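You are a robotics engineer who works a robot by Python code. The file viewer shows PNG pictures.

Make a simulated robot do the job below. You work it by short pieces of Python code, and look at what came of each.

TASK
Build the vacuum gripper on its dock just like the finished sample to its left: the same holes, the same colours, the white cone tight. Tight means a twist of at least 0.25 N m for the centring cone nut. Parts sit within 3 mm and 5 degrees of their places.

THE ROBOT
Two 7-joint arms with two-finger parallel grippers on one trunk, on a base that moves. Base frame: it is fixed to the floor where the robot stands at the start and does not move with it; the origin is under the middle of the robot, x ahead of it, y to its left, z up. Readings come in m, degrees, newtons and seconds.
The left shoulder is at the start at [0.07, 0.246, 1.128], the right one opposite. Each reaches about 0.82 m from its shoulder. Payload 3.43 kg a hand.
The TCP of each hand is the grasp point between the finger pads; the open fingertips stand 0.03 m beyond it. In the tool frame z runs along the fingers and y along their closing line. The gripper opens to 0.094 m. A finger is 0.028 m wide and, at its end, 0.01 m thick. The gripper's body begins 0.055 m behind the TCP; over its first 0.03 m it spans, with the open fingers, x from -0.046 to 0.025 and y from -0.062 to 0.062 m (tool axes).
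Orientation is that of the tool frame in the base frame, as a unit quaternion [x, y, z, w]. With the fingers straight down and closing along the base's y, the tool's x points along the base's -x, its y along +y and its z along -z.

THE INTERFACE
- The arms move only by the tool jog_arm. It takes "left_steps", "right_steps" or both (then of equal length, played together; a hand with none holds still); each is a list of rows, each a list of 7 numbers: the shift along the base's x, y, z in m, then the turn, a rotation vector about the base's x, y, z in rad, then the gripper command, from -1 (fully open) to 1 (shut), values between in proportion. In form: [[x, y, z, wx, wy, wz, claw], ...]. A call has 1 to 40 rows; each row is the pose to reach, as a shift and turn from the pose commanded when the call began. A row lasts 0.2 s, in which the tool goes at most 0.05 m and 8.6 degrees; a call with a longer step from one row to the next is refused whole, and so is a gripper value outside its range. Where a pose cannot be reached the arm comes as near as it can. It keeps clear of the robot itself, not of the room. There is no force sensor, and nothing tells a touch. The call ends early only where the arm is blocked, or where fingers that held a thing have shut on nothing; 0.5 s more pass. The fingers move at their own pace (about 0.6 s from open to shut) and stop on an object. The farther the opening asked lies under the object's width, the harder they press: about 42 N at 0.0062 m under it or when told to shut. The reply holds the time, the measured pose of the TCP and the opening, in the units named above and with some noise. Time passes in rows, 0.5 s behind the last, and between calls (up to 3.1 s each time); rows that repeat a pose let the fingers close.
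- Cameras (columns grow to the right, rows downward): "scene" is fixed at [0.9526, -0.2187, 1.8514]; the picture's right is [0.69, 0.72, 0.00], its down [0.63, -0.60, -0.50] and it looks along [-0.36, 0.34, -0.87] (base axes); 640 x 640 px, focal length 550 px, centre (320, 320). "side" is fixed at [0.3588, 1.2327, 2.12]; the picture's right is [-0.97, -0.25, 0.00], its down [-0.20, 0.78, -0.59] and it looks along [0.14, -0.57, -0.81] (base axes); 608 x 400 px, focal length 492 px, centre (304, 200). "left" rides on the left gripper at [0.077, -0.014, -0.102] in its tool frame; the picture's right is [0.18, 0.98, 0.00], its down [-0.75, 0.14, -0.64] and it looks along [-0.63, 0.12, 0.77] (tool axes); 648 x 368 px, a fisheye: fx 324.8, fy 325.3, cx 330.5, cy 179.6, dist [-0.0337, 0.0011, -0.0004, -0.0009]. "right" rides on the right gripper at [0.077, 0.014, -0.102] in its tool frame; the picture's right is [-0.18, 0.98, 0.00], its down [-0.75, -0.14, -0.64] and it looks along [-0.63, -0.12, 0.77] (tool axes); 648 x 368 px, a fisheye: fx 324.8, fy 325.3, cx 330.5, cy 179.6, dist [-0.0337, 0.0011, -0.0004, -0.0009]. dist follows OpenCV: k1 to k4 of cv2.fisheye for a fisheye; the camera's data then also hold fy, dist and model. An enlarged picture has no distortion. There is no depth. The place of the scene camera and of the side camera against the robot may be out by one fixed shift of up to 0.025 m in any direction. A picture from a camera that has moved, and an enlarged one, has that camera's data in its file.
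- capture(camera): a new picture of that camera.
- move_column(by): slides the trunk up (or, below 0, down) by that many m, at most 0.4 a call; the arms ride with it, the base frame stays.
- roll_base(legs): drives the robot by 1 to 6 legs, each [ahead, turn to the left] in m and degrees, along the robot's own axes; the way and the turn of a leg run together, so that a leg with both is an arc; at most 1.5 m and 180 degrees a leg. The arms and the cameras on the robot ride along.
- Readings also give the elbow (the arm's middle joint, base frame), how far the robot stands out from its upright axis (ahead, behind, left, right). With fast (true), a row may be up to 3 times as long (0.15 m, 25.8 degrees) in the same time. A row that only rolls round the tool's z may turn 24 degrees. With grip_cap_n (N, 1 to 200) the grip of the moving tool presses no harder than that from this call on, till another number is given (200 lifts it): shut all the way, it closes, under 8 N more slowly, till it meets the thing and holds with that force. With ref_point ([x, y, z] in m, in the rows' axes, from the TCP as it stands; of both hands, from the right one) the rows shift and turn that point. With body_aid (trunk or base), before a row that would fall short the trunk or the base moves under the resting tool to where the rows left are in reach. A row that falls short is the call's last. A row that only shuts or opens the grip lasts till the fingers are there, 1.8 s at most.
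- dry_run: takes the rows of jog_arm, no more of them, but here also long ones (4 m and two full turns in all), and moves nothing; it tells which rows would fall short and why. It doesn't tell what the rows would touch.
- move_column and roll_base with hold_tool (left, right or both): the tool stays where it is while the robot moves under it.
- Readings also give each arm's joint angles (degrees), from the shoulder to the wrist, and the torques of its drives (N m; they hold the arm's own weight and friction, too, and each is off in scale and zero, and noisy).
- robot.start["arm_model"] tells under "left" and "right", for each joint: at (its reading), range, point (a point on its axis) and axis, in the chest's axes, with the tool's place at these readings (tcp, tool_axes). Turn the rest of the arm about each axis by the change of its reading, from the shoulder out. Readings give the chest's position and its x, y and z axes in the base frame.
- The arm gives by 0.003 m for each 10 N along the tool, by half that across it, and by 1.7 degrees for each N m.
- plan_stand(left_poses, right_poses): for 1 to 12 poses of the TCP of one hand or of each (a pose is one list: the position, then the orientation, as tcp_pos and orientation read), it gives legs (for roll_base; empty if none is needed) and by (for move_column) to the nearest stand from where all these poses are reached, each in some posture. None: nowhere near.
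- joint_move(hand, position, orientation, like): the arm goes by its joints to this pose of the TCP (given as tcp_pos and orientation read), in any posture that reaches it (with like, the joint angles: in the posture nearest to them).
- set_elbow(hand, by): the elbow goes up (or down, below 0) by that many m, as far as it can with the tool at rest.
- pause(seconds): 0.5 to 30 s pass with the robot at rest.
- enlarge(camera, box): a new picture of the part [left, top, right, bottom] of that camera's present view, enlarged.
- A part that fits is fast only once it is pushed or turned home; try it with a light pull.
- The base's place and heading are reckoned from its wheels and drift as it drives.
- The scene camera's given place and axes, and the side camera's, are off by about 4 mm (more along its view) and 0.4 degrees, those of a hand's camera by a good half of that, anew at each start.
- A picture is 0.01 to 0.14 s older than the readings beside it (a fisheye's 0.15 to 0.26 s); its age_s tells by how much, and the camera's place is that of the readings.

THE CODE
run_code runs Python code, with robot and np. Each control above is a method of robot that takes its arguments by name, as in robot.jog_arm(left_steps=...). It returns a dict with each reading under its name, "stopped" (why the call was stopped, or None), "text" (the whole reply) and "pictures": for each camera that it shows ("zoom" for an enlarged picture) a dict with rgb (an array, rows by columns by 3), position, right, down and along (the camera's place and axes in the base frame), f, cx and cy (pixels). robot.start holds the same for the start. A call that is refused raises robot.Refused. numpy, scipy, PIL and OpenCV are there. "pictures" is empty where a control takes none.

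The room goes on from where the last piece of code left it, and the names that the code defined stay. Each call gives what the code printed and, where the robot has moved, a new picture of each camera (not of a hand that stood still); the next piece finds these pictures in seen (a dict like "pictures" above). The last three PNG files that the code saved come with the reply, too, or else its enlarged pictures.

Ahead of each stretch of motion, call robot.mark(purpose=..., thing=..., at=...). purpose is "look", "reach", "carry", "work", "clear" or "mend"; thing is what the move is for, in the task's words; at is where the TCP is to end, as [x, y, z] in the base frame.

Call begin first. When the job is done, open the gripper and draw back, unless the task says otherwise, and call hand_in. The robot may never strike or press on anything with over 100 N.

Request:
begin()

```text
The code runs in /workdir/runs/start0.
time_s: 0.0
left_tcp_pos: [0.5404, 0.2697, 1.2373]
left_orientation: [0.0, 1.0, 0.0, 0.0]
left_width: 0.0939
left_joint angles: [155.0, 17.1, 21.1, 65.3, 15.5, -117.0, 50.2]
left_joint torques: [17.1, -2.4, 2.42, -5.66, 0.37, -0.11, 0.15]
left_elbow: [0.2118, 0.3239, 1.3705]
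right_tcp_pos: [0.4021, -0.1359, 1.1463]
right_orientation: [0.0, 1.0, 0.0, 0.0]
right_width: 0.0939
right_joint angles: [146.1, 40.3, 63.2, 110.4, 97.3, 108.9, -155.3]
right_joint torques: [11.16, -1.02, 5.31, -4.04, -0.05, 0.09, 0.08]
right_elbow: [0.2155, -0.413, 1.3189]
trunk travel left (down, up): [-0.708, 0.132]
robot x, y, heading: [0.001, -0.0029, -0.2]
stands out: [0.601, 0.272, 0.39, 0.487]
chest position: [0.0002, -0.0002, 1.1282]
chest axes: [[1.0, 0.0, -0.0001], [0.0, 1.0, 0.0], [0.0001, 0.0, 1.0]]
at 0 s; pictures: scene, right, left, side
```

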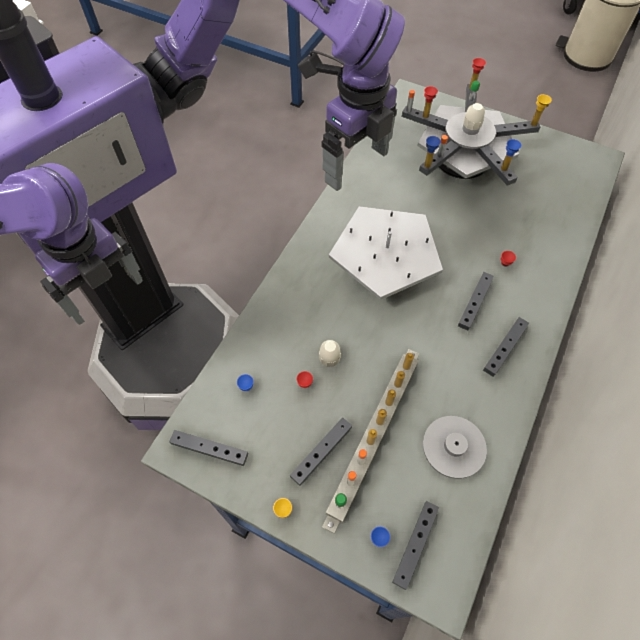

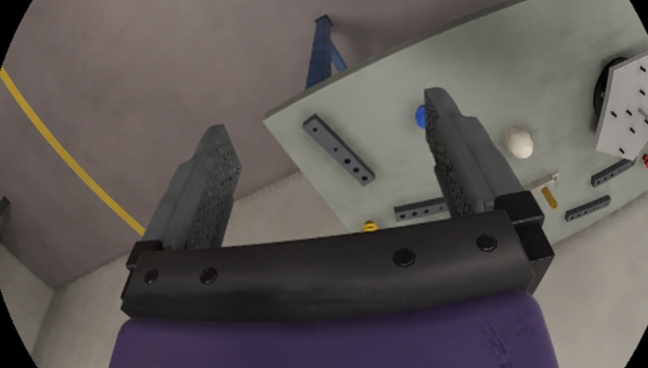

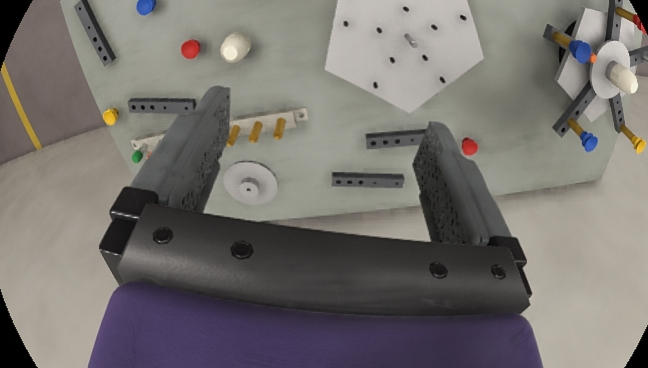

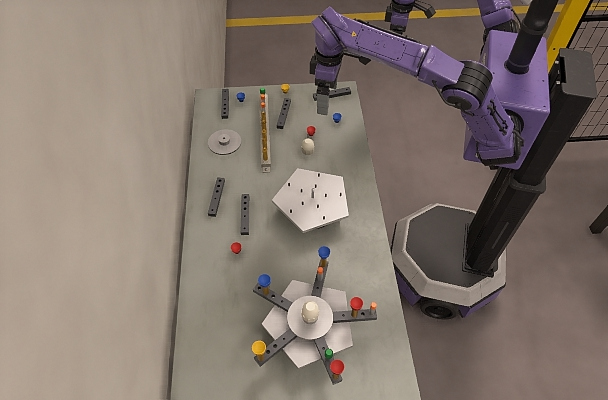

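```python
from PIL import Image
import json
print(robot.start.keys())
for k,v in robot.start['pictures'].items():
    print(k,{a:b for a,b in v.items() if a!='rgb'})
print(robot.start['arm_model'])
Z={}
def zoom(cam,box,name):
    r=robot.enlarge(camera=cam,box=box)
    p=r['pictures']['zoom']; Z[name]=p
    Image.fromarray(p['rgb']).save(name+'.png')
    print(name,p['rgb'].shape,{a:b for a,b in p.items() if a!='rgb'})
    return p
zoom('scene',[390,45,570,225],'s_sample')
zoom('side',[235,240,395,400],'d_sample')
zoom('scene',[320,190,460,330],'s_dock')
```

```text
dict_keys(['stopped', 'text', 'time_s', 'left_tcp_pos', 'left_orientation', 'left_width', 'left_joint angles', 'left_joint torques', 'left_elbow', 'right_tcp_pos', 'right_orientation', 'right_width', 'right_joint angles', 'right_joint torques', 'right_elbow', 'trunk travel left (down, up)', 'robot x, y, heading', 'stands out', 'chest position', 'chest axes', 'pictures', 'arm_model'])
scene {'position': array([ 0.9526, -0.2187,  1.8514]), 'right': array([0.6931, 0.7208, 0.    ]), 'down': array([ 0.626 , -0.602 , -0.4957]), 'along': array([-0.3573,  0.3436, -0.8685]), 'f': 550.2, 'cx': 320.0, 'cy': 320.0, 'age_s': 0.027}
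right {'position': array([ 0.3254, -0.121 ,  1.2479]), 'right': array([1.846e-01, 9.828e-01, 8.000e-04]), 'down': array([ 0.7539, -0.1421,  0.6414]), 'along': array([ 0.6305, -0.1178, -0.7672]), 'f': 324.8, 'cx': 330.5, 'cy': 179.6, 'fy': 325.3, 'dist': array([-0.0337,  0.0011, -0.0004, -0.0009]), 'model': 'fisheye', 'age_s': 0.207}
left {'position': array([0.4648, 0.2559, 1.34  ]), 'right': array([-0.1838,  0.983 ,  0.0018]), 'down': array([0.7536, 0.1399, 0.6422]), 'along': array([ 0.6311,  0.1194, -0.7665]), 'f': 324.8, 'cx': 330.5, 'cy': 179.6, 'fy': 325.3, 'dist': array([-0.0337,  0.0011, -0.0004, -0.0009]), 'model': 'fisheye', 'age_s': 0.24}
side {'position': array([0.3588, 1.2327, 2.12  ]), 'right': array([-0.9694, -0.2456,  0.    ]), 'down': array([-0.1984,  0.7827, -0.5899]), 'along': array([ 0.1449, -0.5718, -0.8075]), 'f': 492.2, 'cx': 304.0, 'cy': 200.0, 'age_s': 0.035}
{'left': {'at': [154.99, 17.12, 21.13, 65.32, 15.45, -117.01, 50.24], 'range': [[-66.0, 170.0], [-23.0, 147.0], [-147.0, 147.0], [2.0, 144.0], [-164.0, 164.0], [-164.0, 164.0], [-172.0, 172.0]], 'point': [[0.0698, 0.1771, 0.0001], [0.0698, 0.2463, 0.0001], [0.1049, 0.2718, 0.0753], [0.2132, 0.3213, 0.242], [0.3177, 0.3131, 0.2788], [0.54, 0.2699, 0.2994], [0.5401, 0.2699, 0.2444]], 'axis': [[0.0, -1.0, 0.0], [-0.9063, 0.0, 0.4227], [-0.404, -0.2944, -0.8661], [0.2107, 0.8914, -0.4012], [-0.9775, 0.1902, -0.0908], [-0.6659, -0.554, 0.4997], [-0.0005, -0.0001, 1.0]], 'slides': [False, False, False, False, False, False, False], 'tcp': [0.5401, 0.2699, 0.1094], 'tool_axes': [[-1.0, -0.0001, -0.0005], [-0.0001, 1.0, 0.0001], [0.0005, 0.0001, -1.0]]}, 'right': {'at': [146.1, 40.3, 63.18, 110.42, 97.3, 108.86, -155.25], 'range': [[-66.0, 170.0], [-23.0, 147.0], [-147.0, 147.0], [2.0, 144.0], [-164.0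, 164.0], [-164.0, 164.0], [-172.0, 172.0]], 'point': [[0.0698, -0.1771, 0.0001], [0.0698, -0.2463, 0.0001], [0.1068, -0.3025, 0.0551], [0.2136, -0.4134, 0.1901], [0.2866, -0.3319, 0.2093], [0.4013, -0.1355, 0.2076], [0.4013, -0.1355, 0.1526]], 'axis': [[0.0, -1.0, 0.0], [0.8301, 0.0, -0.5576], [0.4253, -0.6468, 0.6331], [-0.5781, 0.3441, 0.7398], [0.5043, 0.8635, -0.0076], [-0.3624, 0.7864, -0.5002], [0.0002, 0.0001, -1.0]], 'slides': [False, False, False, False, False, False, False], 'tcp': [0.4014, -0.1355, 0.0176], 'tool_axes': [[-1.0, 0.0, -0.0002], [0.0, 1.0, 0.0001], [0.0002, 0.0001, -1.0]]}}
s_sample (640, 640, 3) {'position': array([ 0.9526, -0.2187,  1.8514]), 'right': array([0.6931, 0.7208, 0.    ]), 'down': array([ 0.626 , -0.602 , -0.4957]), 'along': array([-0.3573,  0.3436, -0.8685]), 'f': 1956.1, 'cx': -248.9, 'cy': 977.8, 'age_s': 0.027}
d_sample (400, 608, 3) {'position': array([0.3588, 1.2327, 2.12  ]), 'right': array([-0.9694, -0.2456,  0.    ]), 'down': array([-0.1984,  0.7827, -0.5899]), 'along': array([ 0.1449, -0.5718, -0.8075]), 'f': 1230.5, 'cx': 276.5, 'cy': -100.0, 'age_s': 0.035}
s_dock (640, 640, 3) {'position': array([ 0.9526, -0.2187,  1.8514]), 'right': array([0.6931, 0.7208, 0.    ]), 'down': array([ 0.626 , -0.602 , -0.4957]), 'along': array([-0.3573,  0.3436, -0.8685]), 'f': 2515.0, 'cx': 0.0, 'cy': 594.3, 'age_s': 0.027}
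at 0 s; pictures: s_sample.png, d_sample.png, s_dock.png
```

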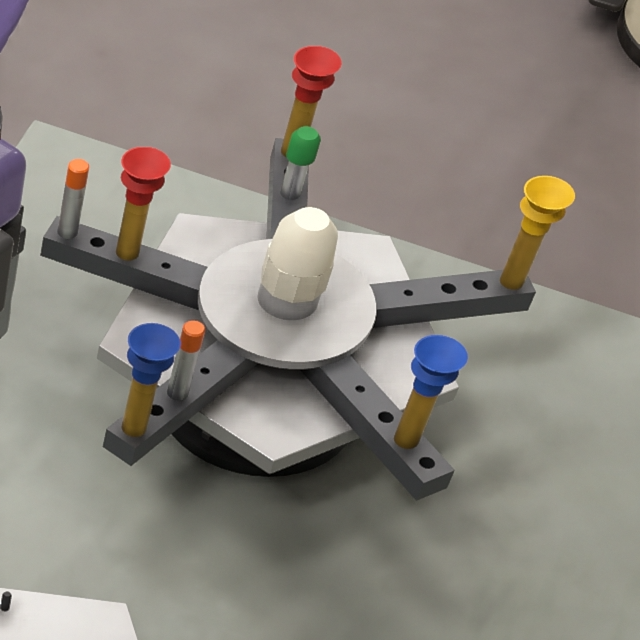

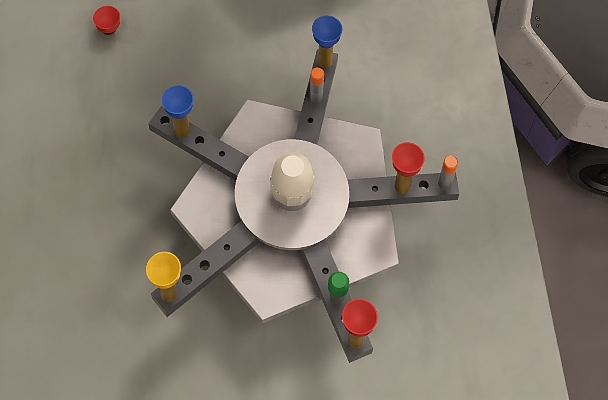

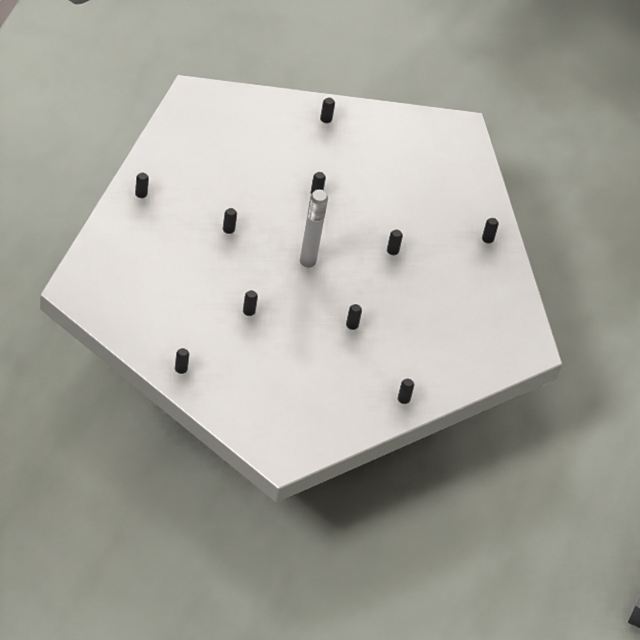

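```python
zoom('scene',[300,335,500,535],'s_rack')
zoom('scene',[155,325,355,525],'s_parts')
zoom('side',[195,75,365,185],'d_parts')
```

```text
s_rack (640, 640, 3) {'position': array([ 0.9526, -0.2187,  1.8514]), 'right': array([0.6931, 0.7208, 0.    ]), 'down': array([ 0.626 , -0.602 , -0.4957]), 'along': array([-0.3573,  0.3436, -0.8685]), 'f': 1760.5, 'cx': 64.0, 'cy': -48.0, 'age_s': 0.027}
s_parts (640, 640, 3) {'position': array([ 0.9526, -0.2187,  1.8514]), 'right': array([0.6931, 0.7208, 0.    ]), 'down': array([ 0.626 , -0.602 , -0.4957]), 'along': array([-0.3573,  0.3436, -0.8685]), 'f': 1760.5, 'cx': 528.0, 'cy': -16.0, 'age_s': 0.027}
d_parts (400, 608, 3) {'position': array([0.3588, 1.2327, 2.12  ]), 'right': array([-0.9694, -0.2456,  0.    ]), 'down': array([-0.1984,  0.7827, -0.5899]), 'along': array([ 0.1449, -0.5718, -0.8075]), 'f': 1760.3, 'cx': 389.8, 'cy': 450.4, 'age_s': 0.035}
at 0 s; pictures: s_rack.png, s_parts.png, d_parts.png
```

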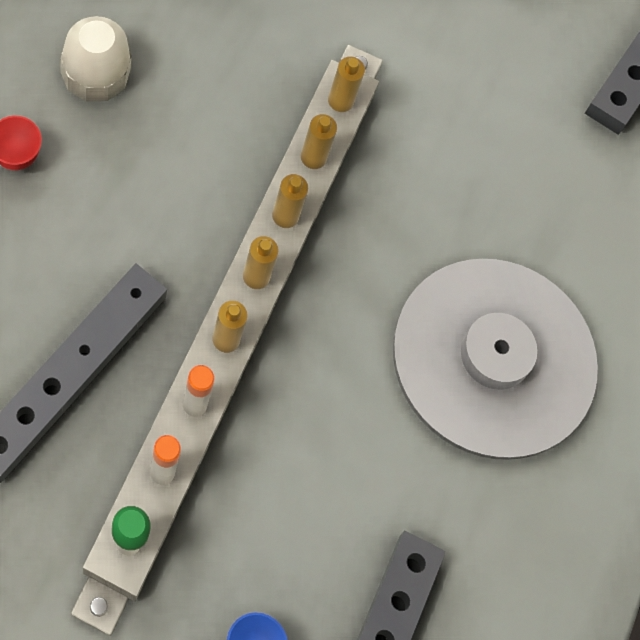

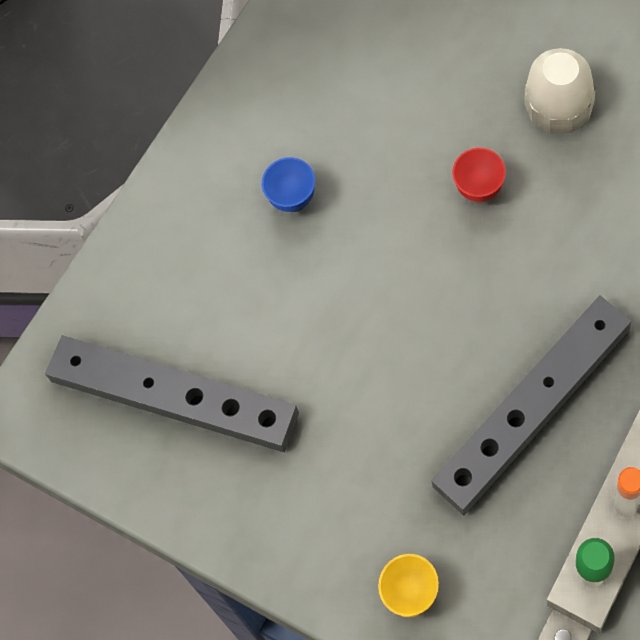

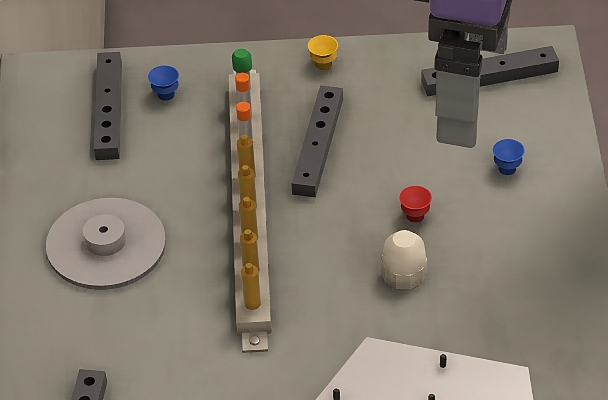

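```python
zoom('left',[520,0,648,170],'l_sample')
zoom('left',[310,0,500,125],'l_dock')
zoom('side',[265,160,360,240],'d_dock')
```

```text
l_sample (648, 648, 3) {'position': array([0.4648, 0.2559, 1.34  ]), 'right': array([-0.1838,  0.983 ,  0.0018]), 'down': array([0.7536, 0.1399, 0.6422]), 'along': array([ 0.6311,  0.1194, -0.7665]), 'f': 307.1, 'cx': -10.6, 'cy': 658.2, 'age_s': 0.24}
l_dock (648, 648, 3) {'position': array([0.4648, 0.2559, 1.34  ]), 'right': array([-0.1838,  0.983 ,  0.0018]), 'down': array([0.7536, 0.1399, 0.6422]), 'along': array([ 0.6311,  0.1194, -0.7665]), 'f': 870.6, 'cx': 62.1, 'cy': 707.7, 'age_s': 0.24}
d_dock (400, 608, 3) {'position': array([0.3588, 1.2327, 2.12  ]), 'right': array([-0.9694, -0.2456,  0.    ]), 'down': array([-0.1984,  0.7827, -0.5899]), 'along': array([ 0.1449, -0.5718, -0.8075]), 'f': 2461.0, 'cx': 261.5, 'cy': 200.0, 'age_s': 0.035}
at 0 s; pictures: l_sample.png, l_dock.png, d_dock.png
```

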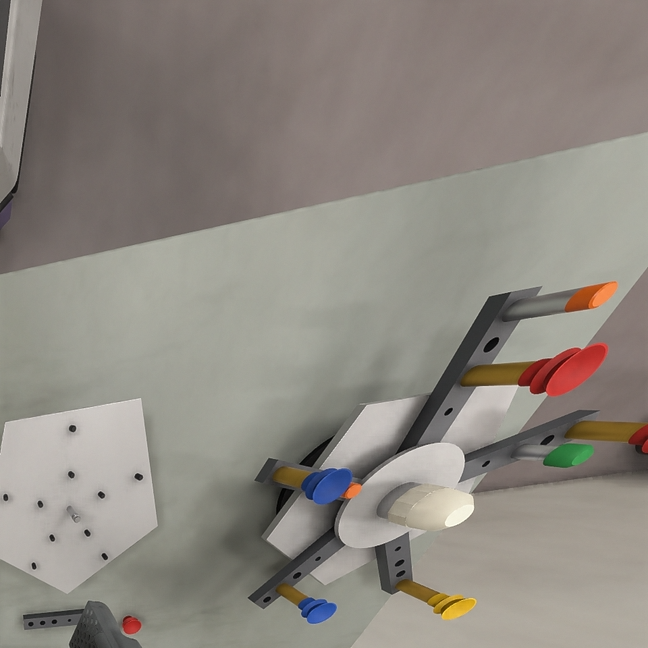

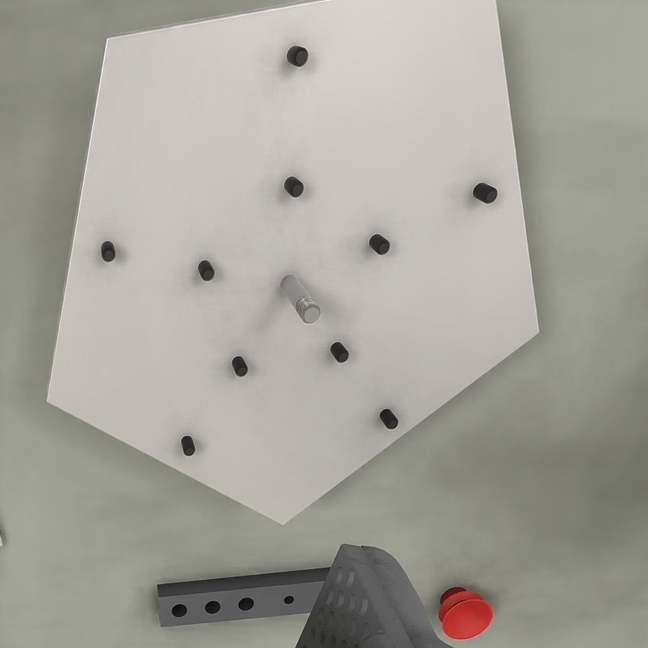

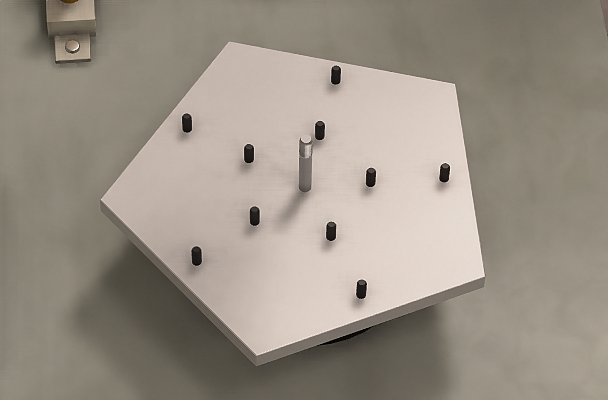

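```python
zoom('right',[540,30,648,200],'r_dock')
zoom('scene',[430,235,580,385],'s_right')
zoom('scene',[330,470,470,610],'s_low')
```

```text
r_dock (648, 648, 3) {'position': array([ 0.3254, -0.121 ,  1.2479]), 'right': array([1.846e-01, 9.828e-01, 8.000e-04]), 'down': array([ 0.7539, -0.1421,  0.6414]), 'along': array([ 0.6305, -0.1178, -0.7672]), 'f': 288.3, 'cx': 29.6, 'cy': 618.1, 'age_s': 0.207}
s_right (640, 640, 3) {'position': array([ 0.9526, -0.2187,  1.8514]), 'right': array([0.6931, 0.7208, 0.    ]), 'down': array([ 0.626 , -0.602 , -0.4957]), 'along': array([-0.3573,  0.3436, -0.8685]), 'f': 2347.4, 'cx': -469.3, 'cy': 362.7, 'age_s': 0.027}
s_low (640, 640, 3) {'position': array([ 0.9526, -0.2187,  1.8514]), 'right': array([0.6931, 0.7208, 0.    ]), 'down': array([ 0.626 , -0.602 , -0.4957]), 'along': array([-0.3573,  0.3436, -0.8685]), 'f': 2515.0, 'cx': -45.7, 'cy': -685.7, 'age_s': 0.027}
at 0 s; pictures: r_dock.png, s_right.png, s_low.png
```

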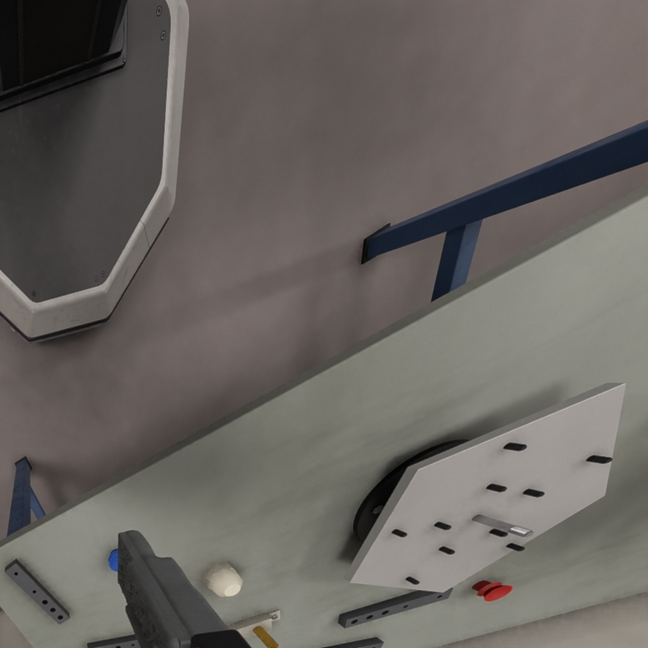

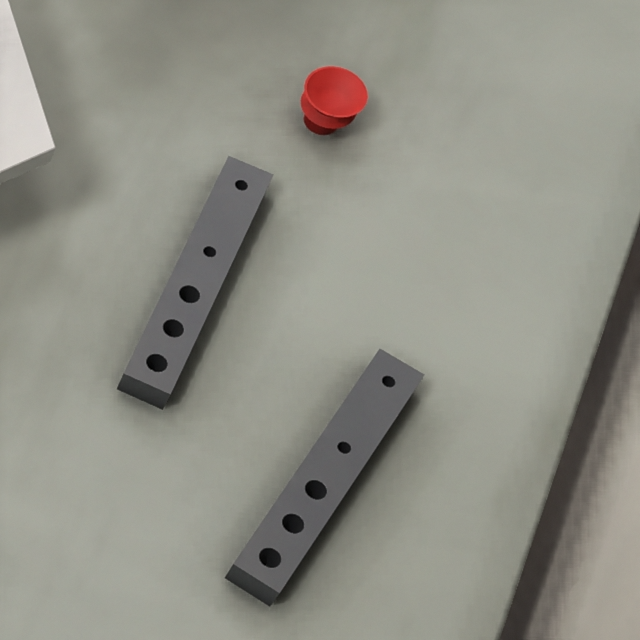

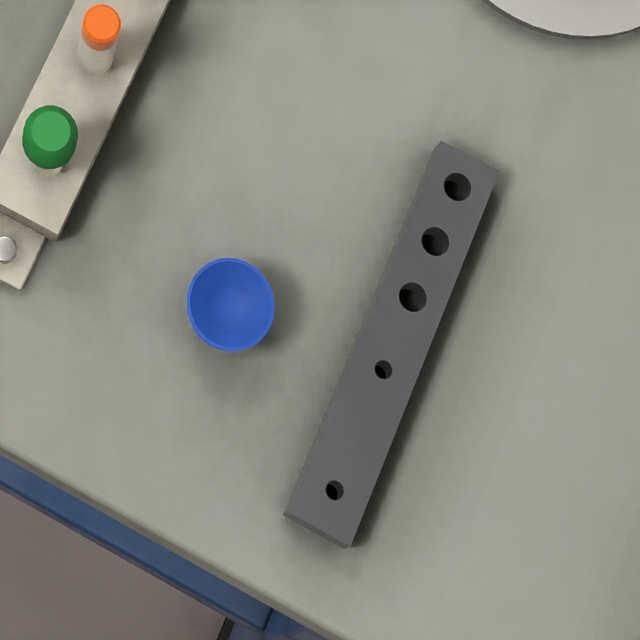

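```python
import cv2
from scipy.spatial.transform import Rotation as Rot
from scipy.optimize import least_squares
np.set_printoptions(precision=4,suppress=True,linewidth=160)
def camR(p): return np.stack([p['right'],p['down'],p['along']],1)
def raycam(p,uv):
    u,v=uv
    if p.get('model')=='fisheye':
        K=np.array([[p['f'],0,p['cx']],[0,p['fy'],p['cy']],[0,0,1]])
        x=cv2.fisheye.undistortPoints(np.array([[[u,v]]],float),K,np.array(p['dist'],float))[0,0]
        d=np.array([x[0],x[1],1])
    else: d=np.array([(u-p['cx'])/p['f'],(v-p['cy'])/p['f'],1])
    return d/np.linalg.norm(d)
def ray(p,uv): return np.array(p['position'],float),camR(p)@raycam(p,uv)
def tri(obs):
    A=np.zeros((3,3));b=np.zeros(3);rs=[]
    for p,uv in obs:
        o,d=ray(p,uv);d/=np.linalg.norm(d);M=np.eye(3)-np.outer(d,d);A+=M;b+=M@o;rs.append((o,M))
    X=np.linalg.solve(A,b)
    return X,np.array([np.linalg.norm(M@(X-o)) for o,M in rs])*1000
def onz(p,uv,z):
    o,d=ray(p,uv);return o+d*(z-o[2])/d[2]
def proj(p,X):
    X=np.atleast_2d(X);c=(X-p['position'])@camR(p)
    if p.get('model')=='fisheye':
        r=np.hypot(c[:,0],c[:,1]);th=np.arctan2(r,c[:,2]);k=p['dist']
        td=th*(1+k[0]*th**2+k[1]*th**4+k[2]*th**6+k[3]*th**8)
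        return np.stack([p['f']*td*c[:,0]/r+p['cx'],p['fy']*td*c[:,1]/r+p['cy']],1)
    return np.stack([p['f']*c[:,0]/c[:,2]+p['cx'],p['f']*c[:,1]/c[:,2]+p['cy']],1)
S,D,L,R_=Z['s_dock'],Z['d_dock'],Z['l_dock'],Z['r_dock']
print('stud top',tri([(S,(319.5,196)),(D,(306,140)),(L,(310,314)),(R_,(527,532))]))
print('stud top',tri([(S,(319.5,196)),(D,(306,140))]),tri([(L,(310,314)),(R_,(527,532))]))
for s,d,l,r in [((41,296),(455,84),(107,38),(417,465)),((178,75),(485,277),None,(625,384)),((482,113),(257,357),(539,332),(606,496)),((561,364),(100,201),(283,524),None),((278,489),(229,42),(47,401),(360,584))]:
    print(tri([(S,s),(D,d)]), tri([(L,l),(R_,r)]) if l and r else None, tri([(S,s),(D,d),(L,l)]) if l else None)
S2,D2=Z['s_sample'],Z['d_sample']
print('sample')
for n,s,d in [('cone',(311,219),(291,166)),('blue1',(154,343),(327,29)),('blue2',(440,355),(177,99)),('yellow',(549,193),(163,268)),('red1',(317,61),(359,316)),('red2',(146,163),(408,157)),('or1',(193,329),(317,74)),('or2',(77,166),(450,161)),('green',(305,133),(339,280)),('v1',(98,348),(380,128)),('v2',(272,461),(247,100)),('v3',(391,236),(262,320)),('v4',(179,214),(398,262))]:
    print(n,tri([(S2,s),(D2,d)]))
S3,D3=Z['s_parts'],Z['d_parts']
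for n,s,d in [('cone',(561,68),(404,239)),('blue',(289,180),(508,151)),('red',(479,172),(415,198)),('yellow',(409,585),(323,46)),('bar hole',(600,325),(306,175)),('bar hole',(463,477),(329,95))]:
    print(n,tri([(S3,s),(D3,d)]))
S4=Z['s_rack']
for n,s,d in [('disc',(502,347),(103,229)),('green',(131,524),(242,54)),('or',(166,448),(242,78)),('or',(201,378),(243,107)),('stem',(234,309),(244,138)),('stem',(352,62),(249,266))]:
    print(n,tri([(S4,s),(D3,d)]))
```

```text
stud top (array([0.5461, 0.3709, 0.9667]), array([6.0858, 5.5218, 4.3528, 8.5273]))
stud top (array([0.5469, 0.3712, 0.9745]), array([3.282, 3.282])) (array([0.5508, 0.3799, 0.9518]), array([1.5136, 1.5136]))
(array([0.4756, 0.2696, 0.9265]), array([3.0384, 3.0384])) (array([0.4772, 0.2784, 0.9015]), array([2.275, 2.275])) (array([0.4766, 0.2724, 0.9278]), array([5.3897, 1.564 , 4.4288]))
(array([0.4287, 0.4081, 0.9274]), array([3.7197, 3.7197])) None None
(array([0.5448, 0.4953, 0.9275]), array([3.4849, 3.4849])) (array([0.5491, 0.5037, 0.908 ]), array([0.7984, 0.7984])) (array([0.5454, 0.4943, 0.9268]), array([3.8928, 3.3688, 1.6616]))
(array([0.6636, 0.411 , 0.9268]), array([3.3352, 3.3352])) None (array([0.6625, 0.4115, 0.9258]), array([2.5596, 4.344 , 2.1152]))
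(array([0.6205, 0.2716, 0.9265]), array([2.9226, 2.9226])) (array([0.62  , 0.2787, 0.9196]), array([0.9671, 0.9671])) (array([0.6196, 0.2743, 0.9264]), array([3.9957, 3.4941, 3.8361]))
sample
cone (array([0.461 , 0.7514, 1.0154]), array([5.276, 5.276]))
blue1 (array([0.4625, 0.5952, 1.0146]), array([3.915, 3.915]))
blue2 (array([0.5889, 0.7109, 1.0157]), array([4.0991, 4.0991]))
yellow (array([0.5508, 0.8781, 1.0174]), array([4.3308, 4.3308]))
red1 (array([0.368 , 0.876 , 1.0177]), array([5.3954, 5.3954]))
red2 (array([0.3545, 0.7152, 1.0166]), array([4.6569, 4.6569]))
or1 (array([0.4617, 0.6392, 0.9972]), array([4.6173, 4.6173]))
or2 (array([0.3131, 0.7003, 0.9987]), array([5.5892, 5.5892]))
green (array([0.393 , 0.8407, 0.9943]), array([5.4786, 5.4786]))
v1 (array([0.3894, 0.6488, 0.9281]), array([4.5042, 4.5042]))
v2 (array([0.5338, 0.6521, 0.9284]), array([4.6292, 4.6292]))
v3 (array([0.4591, 0.8753, 0.931 ]), array([4.4715, 4.4715]))
v4 (array([0.3433, 0.787 , 0.9306]), array([4.7967, 4.7967]))
cone (array([0.6218, 0.1303, 0.9056]), array([2.6482, 2.6482]))
blue (array([ 0.5552, -0.0305,  0.8835]), array([2.6028, 2.6028]))
red (array([0.6295, 0.0547, 0.8829]), array([2.558, 2.558]))
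yellow (array([ 0.7761, -0.1348,  0.8827]), array([1.3478, 1.3478]))
bar hole (array([0.744 , 0.0421, 0.8735]), array([2.1081, 2.1081]))
bar hole (array([ 0.7527, -0.074 ,  0.8738]), array([1.7148, 1.7148]))
disc (array([0.9107, 0.1667, 0.8803]), array([2.2999, 2.2999]))
green (array([ 0.8388, -0.0598,  0.9219]), array([1.4016, 1.4016]))
or (array([ 0.8255, -0.0202,  0.9275]), array([2.0752, 2.0752]))
or (array([0.8124, 0.0195, 0.9275]), array([1.952, 1.952]))
stem (array([0.7988, 0.0599, 0.927 ]), array([2.2517, 2.2517]))
stem (array([0.745 , 0.2177, 0.9278]), array([2.9062, 2.9062]))
at 0 s; pictures: none, as the robot has not moved
```

```python
import time
t=time.time()
for i in range(4):
    r=robot.capture(camera='left');p=r['pictures']['left']
    print({k:v for k,v in r.items() if k not in('pictures',)},p['position'],p['right'],p['along'],time.time()-t)
sc=robot.start['pictures']['scene'];sd=robot.start['pictures']['side']
for uv in [(141,460),(398,79),(624,153),(464,639)]: print(onz(sc,uv,0.857))
for n,uv,z in [('B1',(208,447),.873),('B2',(321,451),.873),('B3',(415,545),.873),('B4',(476,301),.873),('B5',(506,347),.873),('blue2',(380.5,536.5),.883),('red2',(509,257),.883)]: print(n,onz(sc,uv,z))
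print([m for m in dir(robot) if not m.startswith('_')])
zoom('side',[370,0,608,340],'d_robot')
zoom('scene',[0,0,440,440],'s_robot')
```

```text
{'stopped': None, 'text': 'taken', 'taken': ''} [0.4648 0.2559 1.34  ] [-0.1838  0.983   0.0018] [ 0.6311  0.1194 -0.7665] 1.5847892761230469
{'stopped': None, 'text': 'taken', 'taken': ''} [0.4648 0.2559 1.34  ] [-0.1838  0.983   0.0018] [ 0.6311  0.1194 -0.7665] 2.9477899074554443
{'stopped': None, 'text': 'taken', 'taken': ''} [0.4648 0.2559 1.34  ] [-0.1838  0.983   0.0018] [ 0.6311  0.1194 -0.7665] 3.530423641204834
{'stopped': None, 'text': 'taken', 'taken': ''} [0.4648 0.2559 1.34  ] [-0.1838  0.983   0.0018] [ 0.6311  0.1194 -0.7665] 4.103198289871216
[ 0.5292 -0.2628  0.857 ]
[0.1385 0.8644 0.857 ]
[0.725  1.0617 0.857 ]
[ 1.1135 -0.0611  0.857 ]
B1 [ 0.6003 -0.1611  0.873 ]
B2 [ 0.7473 -0.0188  0.873 ]
B3 [ 0.9694 -0.0161  0.873 ]
B4 [0.743  0.4349 0.873 ]
B5 [0.8515 0.3925 0.873 ]
blue2 [ 0.9209 -0.0494  0.883 ]
red2 [0.7249 0.5688 0.883 ]
['Refused', 'start']
d_robot (400, 608, 3) {'position': array([0.3588, 1.2327, 2.12  ]), 'right': array([-0.9694, -0.2456,  0.    ]), 'down': array([-0.1984,  0.7827, -0.5899]), 'along': array([ 0.1449, -0.5718, -0.8075]), 'f': 579.1, 'cx': 250.4, 'cy': 235.3, 'age_s': 0.035}
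s_robot (640, 640, 3) {'position': array([ 0.9526, -0.2187,  1.8514]), 'right': array([0.6931, 0.7208, 0.    ]), 'down': array([ 0.626 , -0.602 , -0.4957]), 'along': array([-0.3573,  0.3436, -0.8685]), 'f': 800.2, 'cx': 465.5, 'cy': 465.5, 'age_s': 0.027}
at 0 s; pictures: d_robot.png, s_robot.png
```

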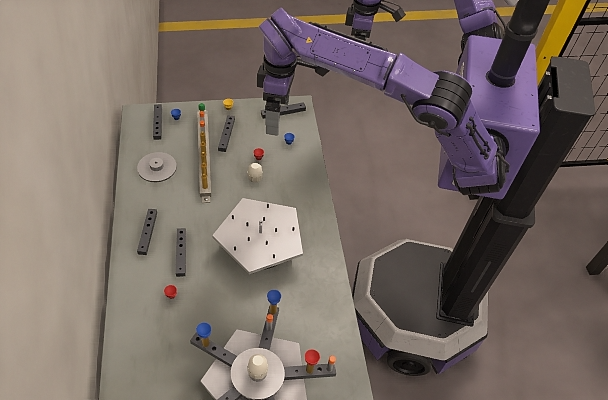

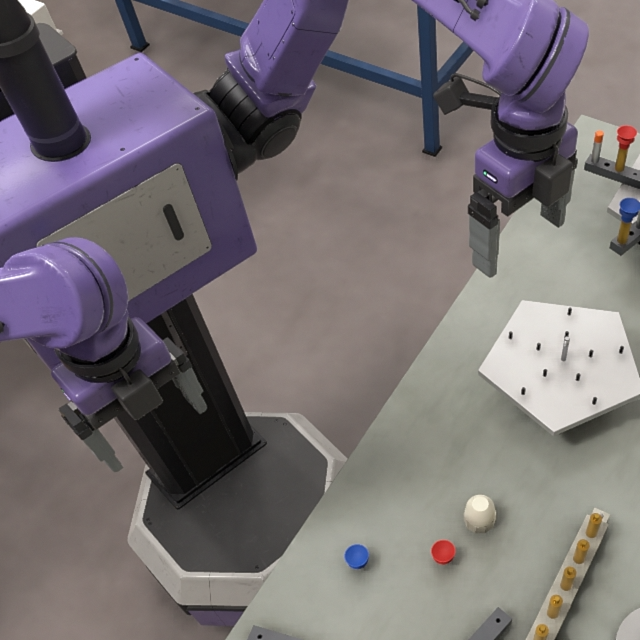

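```python
def zoomat(cam,X,name=None,half=None,base=None,save=False):
    p=base if base is not None else (robot.start['pictures'][cam] if cam in('scene','side') else robot.capture(camera=cam)['pictures'][cam])
    u,v=proj(p,np.array(X,float))[0]; H,W=p['rgb'].shape[:2]
    if cam=='side': hw,hh=(half or 51),(half or 51)*400/608
    else: hw=hh=half or 54
    u=np.clip(u,hw,W-hw);v=np.clip(v,hh,H-hh)
    q=robot.enlarge(camera=cam,box=[int(round(u-hw)),int(round(v-hh)),int(round(u+hw)),int(round(v+hh))])['pictures']['zoom']
    q['cam']=cam
    if name: Z[name]=q
    if save: Image.fromarray(q['rgb']).save(name+'.png')
    return q
pos0={'B1':(.6003,-.1611,.873),'B2':(.7473,-.0188,.873),'B3':(.9694,-.0161,.873),'B4':(.743,.4349,.873),'B5':(.8515,.3925,.873),'disc':(.9107,.1667,.87),'cone':(.6218,.1303,.88),
'blue1':(.5552,-.0305,.87),'red1':(.6295,.0547,.87),'yellow':(.7761,-.1348,.87),'blue2':(.9209,-.0494,.87),'red2':(.7249,.5688,.87),'rackA':(.82,0,.9),'rackB':(.765,.16,.9)}
for n,X in pos0.items():
    zoomat('scene',X,'S_'+n);zoomat('side',X,'D_'+n)
zoomat('scene',(.35,.715,.975),'S_sA',save=True)
zoomat('scene',(.52,.81,.975),'S_sB',save=True)
zoomat('scene',(.50,.68,.965),'S_sC',save=True)
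```

```text
at 0 s; pictures: S_sA.png, S_sB.png, S_sC.png
```

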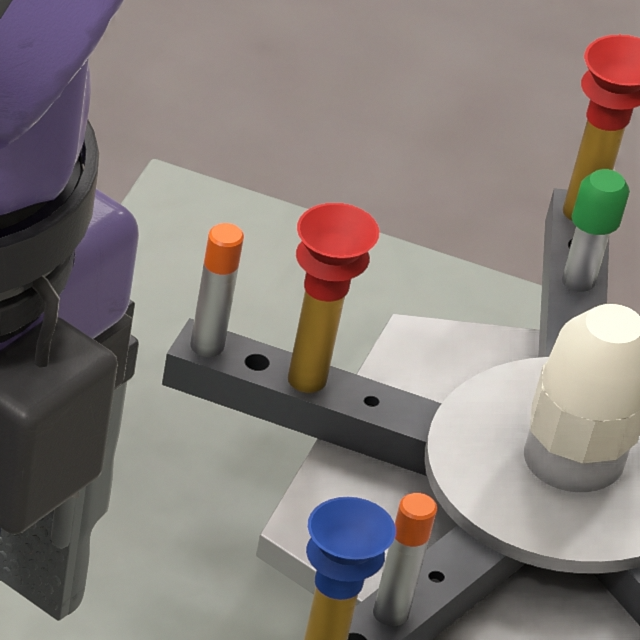

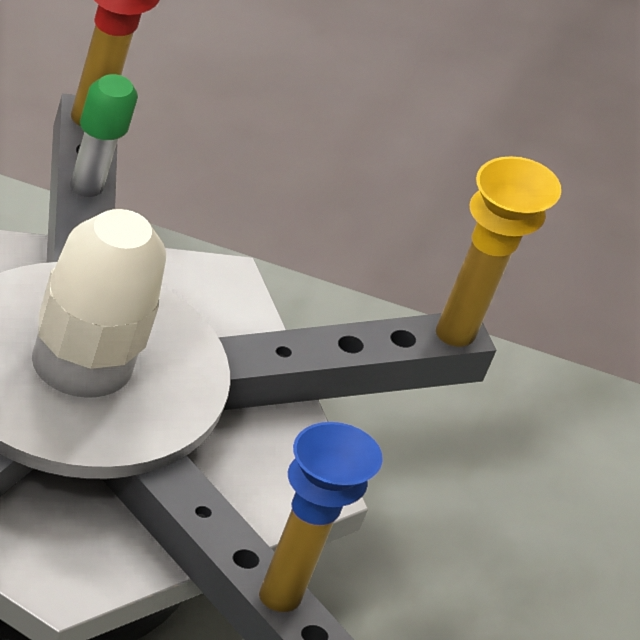

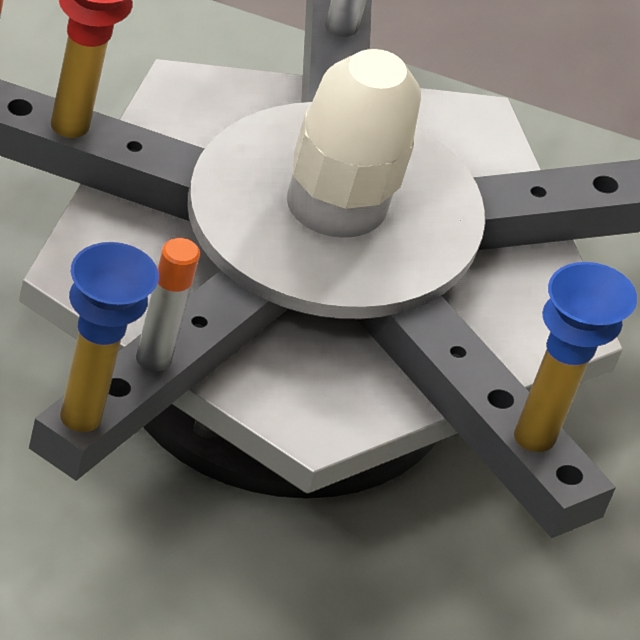

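```python
for k,p in Z.items():
    if 'cam' not in p: p['cam']={'s':'scene','d':'side','l':'left','r':'right'}[k[0]]
M=[
('stud',None,dict(s_dock=(319.5,196),d_dock=(306,140),l_dock=(310,314),r_dock=(527,532))),
('v0','pl',dict(s_dock=(41,296),d_dock=(455,84),l_dock=(107,38),r_dock=(417,465))),
('v1','pl',dict(s_dock=(178,75),d_dock=(485,277),r_dock=(625,384),l_sample=(141,399))),
('v2','pl',dict(s_dock=(482,113),d_dock=(257,357),l_dock=(539,332),r_dock=(606,496))),
('v3','pl',dict(s_dock=(561,364),d_dock=(100,201),l_dock=(283,524))),
('v4','pl',dict(s_dock=(278,489),d_dock=(229,42),l_dock=(47,401),r_dock=(360,584))),
('scone',None,dict(s_sample=(311,219),d_sample=(291,166),l_sample=(459,516))),
('sb1','cup',dict(s_sample=(154,343),d_sample=(327,29),l_sample=(333,486))),
('sb2','cup',dict(s_sample=(440,355),d_sample=(177,99),l_sample=(321,614))),
('sy','cup',dict(s_sample=(549,193),d_sample=(163,268),l_sample=(460,608))),
('sr1','cup',dict(s_sample=(317,61),d_sample=(359,316))),
('sr2','cup',dict(s_sample=(146,163),d_sample=(408,157),l_sample=(577,371))),
('so1','or',dict(s_sample=(193,329),d_sample=(317,74))),
('so2','or',dict(s_sample=(77,166),d_sample=(450,161),l_sample=(604,293))),
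('sv1','pl',dict(s_sample=(98,348),d_sample=(380,128),l_sample=(366,403))),
('sv2','pl',dict(s_sample=(272,461),d_sample=(247,100),l_sample=(267,539))),
('sv3','pl',dict(s_sample=(391,236),d_sample=(262,320))),
('sv4','pl',dict(s_sample=(179,214),d_sample=(398,262))),
('cone',None,dict(s_parts=(561,68),d_parts=(404,239))),
('blue1','c0',dict(s_parts=(289,180),d_parts=(508,151))),
('red1','c0',dict(s_parts=(479,172),d_parts=(415,198))),
('yellow','c0',dict(s_parts=(409,585),d_parts=(323,46))),
('blue2','c0',dict(s_low=(231,305),d_parts=(164,77))),
('red2','c0',dict(s_right=(336,93),d_sample=(106,17),l_dock=(467,620))),
('h1','b0',dict(s_parts=(600,325),d_parts=(306,175))),
('h2','b0',dict(s_parts=(463,477),d_parts=(329,95))),
('h3','b0',dict(s_parts=(76,361),d_parts=(545,56),r_dock=(15,570))),
('h4','b0',dict(s_parts=(267,418.5),r_dock=(59,613))),
('h5','b0',dict(s_low=(334.5,490.5),d_parts=(108.5,61))),
('h6','b0',dict(s_low=(457,187),d_parts=(106,139.5))),
('h7','b0',dict(s_right=(157,363),l_dock=(179.5,611),r_dock=(352,620))),
('h8','b0',dict(s_right=(270,558),d_parts=(89.5,381))),
('disc',None,dict(s_rack=(502,347),d_parts=(103,229))),
('green',None,dict(s_rack=(131,524),d_parts=(242,54))),
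('or1','o0',dict(s_rack=(166,448),d_parts=(242,78))),
('or2','o0',dict(s_rack=(201,378),d_parts=(243,107))),
('st1','s0',dict(s_rack=(234,309),d_parts=(244,138))),
('st5','s0',dict(s_rack=(352,62),d_parts=(249,266))),
]
def adj(p,c):
    q=dict(p);Rm=Rot.from_rotvec(c[3:6]).as_matrix()
    q['position']=p['position']+c[:3]
    U,_,Vt=np.linalg.svd(camR(p));Rm=Rm@U@Vt
    q['right'],q['down'],q['along']=Rm.T
    return q
cams=['scene','side','left','right'];grp=sorted({m[1] for m in M if m[1]})
X0=np.array([tri([(Z[k],uv) for k,uv in m[2].items()])[0] for m in M])
g0=[np.mean([X0[i,2] for i,m in enumerate(M) if m[1]==g]) for g in grp]
def unpack(x): return x[:3],x[3:27].reshape(4,6),x[27:27+len(grp)],x[27+len(grp):].reshape(-1,3)
def res(x):
    sh,c,g,X=unpack(x);r=[sh/0.015]
    for i in range(2): r+=[(c[i,:3]-sh)/0.003,c[i,3:]/0.005]
    for i in (2,3): r+=[c[i,:3]/0.0017,c[i,3:]/0.003]
    for i,m in enumerate(M):
        if m[1]: r.append([(X[i,2]-g[grp.index(m[1])])/0.0001])
        for k,uv in m[2].items():
            r.append((proj(adj(Z[k],c[cams.index(Z[k]['cam'])]),X[i])[0]-uv)/0.7)
    return np.concatenate(r)
s=least_squares(res,np.r_[np.zeros(27),g0,X0.ravel()],loss='soft_l1',x_scale=0.001)
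sh,C0,g,X=unpack(s.x);print(sh);print(C0);print(dict(zip(grp,g.round(4))));print(np.sqrt(np.mean(s.fun**2)),np.abs(s.fun).max())
P0={m[0]:X[i] for i,m in enumerate(M)}
for k,v in P0.items():print(k,v)
cov=np.linalg.inv(s.jac.T@s.jac);print(np.sqrt(np.diag(cov))[27:27+len(grp)+6])
```

```text
[-0.0012  0.0063 -0.0094]
[[ 0.0001  0.0061 -0.0099 -0.0061 -0.0051 -0.0063]
 [-0.0026  0.0068 -0.0092  0.0021 -0.0015 -0.0002]
 [-0.0015 -0.0005 -0.0005 -0.005  -0.0006 -0.0034]
 [ 0.0016  0.0005  0.0006 -0.0029 -0.003   0.0009]]
{'b0': np.float64(0.854), 'c0': np.float64(0.8636), 'cup': np.float64(0.9951), 'o0': np.float64(0.9088), 'or': np.float64(0.9771), 'pl': np.float64(0.9073), 's0': np.float64(0.9086)}
1.247414963819028 16.191976809936364
stud [0.5503 0.3755 0.9551]
v0 [0.478  0.2744 0.9073]
v1 [0.4318 0.4133 0.9073]
v2 [0.549  0.5002 0.9073]
v3 [0.6679 0.4151 0.9073]
v4 [0.624  0.2757 0.9073]
scone [0.4652 0.7574 0.994 ]
sb1 [0.4659 0.6011 0.9951]
sb2 [0.5939 0.7162 0.9951]
sy [0.556  0.8848 0.9951]
sr1 [0.3718 0.8834 0.9951]
sr2 [0.358  0.7221 0.9951]
so1 [0.4656 0.6447 0.977 ]
so2 [0.3157 0.707  0.9771]
sv1 [0.3926 0.6549 0.9073]
sv2 [0.5381 0.6575 0.9073]
sv3 [0.464  0.8825 0.9073]
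sv4 [0.3469 0.7943 0.9073]
cone [0.6246 0.1338 0.8865]
blue1 [ 0.5563 -0.0275  0.8636]
red1 [0.6319 0.0577 0.8636]
yellow [ 0.7789 -0.1333  0.8636]
blue2 [ 0.927  -0.0478  0.8636]
red2 [0.7332 0.5735 0.8636]
h1 [0.7473 0.0446 0.854 ]
h2 [ 0.7556 -0.0722  0.854 ]
h3 [ 0.5521 -0.1861  0.854 ]
h4 [ 0.6543 -0.1291  0.854 ]
h5 [ 0.9948 -0.0655  0.854 ]
h6 [0.9579 0.0455 0.854 ]
h7 [0.7666 0.3888 0.854 ]
h8 [0.8672 0.3447 0.854 ]
disc [0.9158 0.1689 0.8608]
green [ 0.8423 -0.058   0.903 ]
or1 [ 0.8288 -0.0182  0.9088]
or2 [0.816  0.0217 0.9088]
st1 [0.8023 0.0623 0.9086]
st5 [0.7488 0.2209 0.9086]
[0.0021 0.0021 0.0019 0.0021 0.0019 0.0019 0.0021 0.0022 0.0018 0.0019 0.0021 0.0017 0.0019]
at 0 s; pictures: none, as the robot has not moved
```

```python
from scipy.ndimage import map_coordinates,gaussian_filter
# primitives -> arrays (n,2,3): point and a near neighbour along the edge
def Line(a,b,n=14,t0=.06,t1=.94):
    a=np.array(a,float);b=np.array(b,float);t=np.linspace(t0,t1,n)[:,None]
    return np.stack([a+(b-a)*t,a+(b-a)*(t+.01)],1)
def Circ(c,r,n=24,a0=0,a1=2*np.pi):
    a=a0+(a1-a0)*(np.arange(n)+.5)/n
    f=lambda a:np.array(c,float)+r*np.stack([np.cos(a),np.sin(a),0*a],1)
    return np.stack([f(a-.005),f(a+.005)],1)
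def Arc(c,r,eye,near=True,span=75,n=14):
    a=np.arctan2(eye[1]-c[1],eye[0]-c[0])+(0 if near else np.pi);s=np.radians(span)
    return Circ(c,r,n,a-s,a+s)
def Cyl(c,r,z0,z1,eye,n=8):
    d=np.array(eye[:2])-np.array(c[:2]);a=np.arctan2(d[1],d[0]);b=np.arccos(min(1,r/np.linalg.norm(d)))
    return np.concatenate([Line([c[0]+r*np.cos(a+s*b),c[1]+r*np.sin(a+s*b),z0],[c[0]+r*np.cos(a+s*b),c[1]+r*np.sin(a+s*b),z1],n) for s in(1,-1)])
def Rz(a): return np.array([[np.cos(a),-np.sin(a),0],[np.sin(a),np.cos(a),0],[0,0,1]])
def smooth(p):
    if '_g' not in p: p['_g']=gaussian_filter(p['rgb'].astype(np.float32),(.8,.8,0))
    return p['_g']
def findedges(p,q,E,w,thr=2.0):
    a=proj(q,E[:,0]);b=proj(q,E[:,1]);t=b-a;t/=np.linalg.norm(t,axis=1)[:,None]+1e-12;n=np.stack([-t[:,1],t[:,0]],1)
    s=np.arange(-w-1,w+1.01,.5);G=smooth(p);H,W=G.shape[:2];V=0
    for o in(-1,0,1):
        P=a[:,None]+n[:,None]*s[None,:,None]+t[:,None]*o
        V=V+np.stack([map_coordinates(G[...,c],[P[...,1]-.5,P[...,0]-.5],order=1,mode='nearest') for c in range(3)],-1)/3
    g=np.linalg.norm(V[:,2:]-V[:,:-2],axis=2)/np.sqrt(3);s=s[1:-1]
    pk=np.zeros_like(g);pk[:,1:-1]=(g[:,1:-1]>=g[:,2:])&(g[:,1:-1]>=g[:,:-2])
    sc_=pk*np.sqrt(g)*np.exp(-.5*(s/(w*.9))**2);k=np.clip(sc_.argmax(1),1,len(s)-2);i=np.arange(len(k))
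    g0,g1,g2=g[i,k-1],g[i,k],g[i,k+1];off=s[k]+.5*np.clip(.5*(g0-g2)/(g0-2*g1+g2-1e-9),-1,1)
    ok=(g1>thr)&(sc_.max(1)>0)&(a[:,0]>w+2)&(a[:,0]<W-w-2)&(a[:,1]>w+2)&(a[:,1]<H-w-2)
    if 'mask' in p: ok&=~p['mask'][np.clip(a[:,1],0,H-1).astype(int),np.clip(a[:,0],0,W-1).astype(int)]
    return a+n*off[:,None],n,ok
def efit(model,par,free,pics,ws=(8,4,2.5,2),camf=None,prior=None,show=None,verbose=True):
    par=dict(par);camf=camf or (lambda p,par:p)
    for w in ws:
        ob=[]
        for p in pics:
            q=camf(p,par);ob.append(findedges(p,q,model(par,q['position'],p),w))
        def res(x):
            pp=dict(par);pp.update(zip(free,x));r=[]
            for p,(e,n,ok) in zip(pics,ob):
                q=camf(p,pp);r.append((((proj(q,model(pp,q['position'],p)[:,0])-e)*n).sum(1))[ok])
            if prior: r.append([(pp[k]-m)/s for k,(m,s) in prior.items()])
            return np.concatenate(r)
        s=least_squares(res,[par[k] for k in free],loss='cauchy',f_scale=max(.4,w/5),x_scale=1e-3);par.update(zip(free,s.x))
    par['_ob']=ob;par['_med']=np.median(np.abs(s.fun))
    if verbose: print({k:round(float(par[k]),5) for k in free},'med %.2f inl %d/%d'%(par['_med'],(np.abs(s.fun)<1).sum(),len(s.fun)))
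    if show: overlay(show,[(p,proj(camf(p,par),model(par,camf(p,par)['position'],p)[:,0])) for p in pics])
    return par
def overlay(name,items,cols=None):
    ims=[]
    for p,uv in items:
        im=p['rgb'].copy()
        for u,v in (uv if uv is not None else []):
            if abs(u)<5000 and abs(v)<5000: cv2.circle(im,(int((u-.5)*16),int((v-.5)*16)),16,(0,255,0) if im[int(np.clip(v,0,im.shape[0]-1)),int(np.clip(u,0,im.shape[1]-1))].mean()<150 else (255,0,255),-1,cv2.LINE_AA,4)
        ims.append(im)
    cols=cols or min(len(ims),3 if len(ims)!=4 else 2);h=max(i.shape[0] for i in ims);w=max(i.shape[1] for i in ims)
    out=np.zeros((h*((len(ims)-1)//cols+1),w*cols,3),np.uint8)
    for i,im in enumerate(ims): out[i//cols*h:i//cols*h+im.shape[0],i%cols*w:i%cols*w+im.shape[1]]=im
    Image.fromarray(out).save(name+'.png')
CC={c:C0[i].copy() for i,c in enumerate(cams)}
camf0=lambda p,par:adj(p,CC[p['cam']])
# bar: origin on the top face at the outer small hole, x outward
BAR=dict(h0=-.05,h1=.025,h2=.046,h3=.067,e0=-.061,e1=.08,w=.012,H=.016,rs=.003,rb=.005,rx=0.,ry=0.)
def bar_local(P,e):
    w,H,e0,e1=P['w'],P['H'],P['e0'],P['e1']
    E=[Circ((P['h0'],0,0),P['rs']),Circ((0,0,0),P['rs'])]+[Circ((P[k],0,0),P['rb']) for k in('h1','h2','h3')]
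    for s in(1,-1):
        z=-H if s*e[1]>w+.02 else 0
        E+=[Line((e0,s*w,0),(e1,s*w,0),20),Line((e0,s*w,z),(e1,s*w,z),10)]
    for x,s in((e0,-1),(e1,1)):
        z=-H if s*(e[0]-x)>.02 else 0
        E+=[Line((x,-w,0),(x,w,0),8),Line((x,-w,z),(x,w,z),6)]
    return np.concatenate(E)
def poseR(P): return Rz(P['a'])@Rot.from_rotvec([P.get('rx',0),P.get('ry',0),0]).as_matrix()
def posed(f):
    def m(P,eye,p=None):
        Rm=poseR(P);t=np.array([P['x'],P['y'],P['z']])
        return f(P,(eye-t)@Rm)@Rm.T+t
    return m
bar_model=posed(bar_local)
def A(k): return adj(Z[k],CC[Z[k]['cam']])
ends={'B1':(P0['h3'],P0['h4']),'B2':(P0['h1'],P0['h2']),'B3':(P0['h5'],P0['h6']),'B4':(onz(A('s_right'),(241,185),.854),P0['h7']),'B5':(onz(A('s_right'),(388.5,381.5),.854),P0['h8'])}
W={}
for n,(a,b) in ends.items():
    d=(b-a)/np.linalg.norm(b-a);o=a+d*.05
    W[n]=efit(bar_model,dict(BAR,x=o[0],y=o[1],z=.854,a=np.arctan2(d[1],d[0])),['x','y','z','a','h0','h1','h2','h3','e0','e1','w','H','rs','rb'],[Z['S_'+n],Z['D_'+n]],camf=camf0,show='f_'+n)
```

```text
{'x': 0.59699, 'y': -0.16116, 'z': 0.85396, 'a': 0.51084, 'h0': -0.05133, 'h1': 0.02173, 'h2': 0.04374, 'h3': 0.06579, 'e0': -0.06536, 'e1': 0.07886, 'w': 0.01204, 'H': 0.016, 'rs': 0.00316, 'rb': 0.00507} med 0.11 inl 277/307
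{'x': 0.75093, 'y': -0.00636, 'z': 0.8541, 'a': -1.50029, 'h0': -0.05095, 'h1': 0.02203, 'h2': 0.04403, 'h3': 0.06603, 'e0': -0.06486, 'e1': 0.0791, 'w': 0.01203, 'H': 0.01592, 'rs': 0.00313, 'rb': 0.00506} med 0.09 inl 373/376
{'x': 0.97866, 'y': -0.0168, 'z': 0.85427, 'a': 1.89088, 'h0': -0.05123, 'h1': 0.02174, 'h2': 0.04375, 'h3': 0.06573, 'e0': -0.06344, 'e1': 0.07876, 'w': 0.01202, 'H': 0.01602, 'rs': 0.00318, 'rb': 0.00507} med 0.11 inl 334/354
{'x': 0.74696, 'y': 0.452, 'z': 0.85408, 'a': -1.2712, 'h0': -0.0507, 'h1': 0.02221, 'h2': 0.04416, 'h3': 0.06615, 'e0': -0.06466, 'e1': 0.07917, 'w': 0.01202, 'H': 0.01596, 'rs': 0.0031, 'rb': 0.00502} med 0.16 inl 372/375
{'x': 0.85776, 'y': 0.41021, 'z': 0.85407, 'a': -1.42686, 'h0': -0.05075, 'h1': 0.02215, 'h2': 0.04411, 'h3': 0.06609, 'e0': -0.06468, 'e1': 0.0791, 'w': 0.01202, 'H': 0.01594, 'rs': 0.00311, 'rb': 0.00503} med 0.17 inl 378/380
at 0 s; pictures: f_B3.png, f_B4.png, f_B5.png
```

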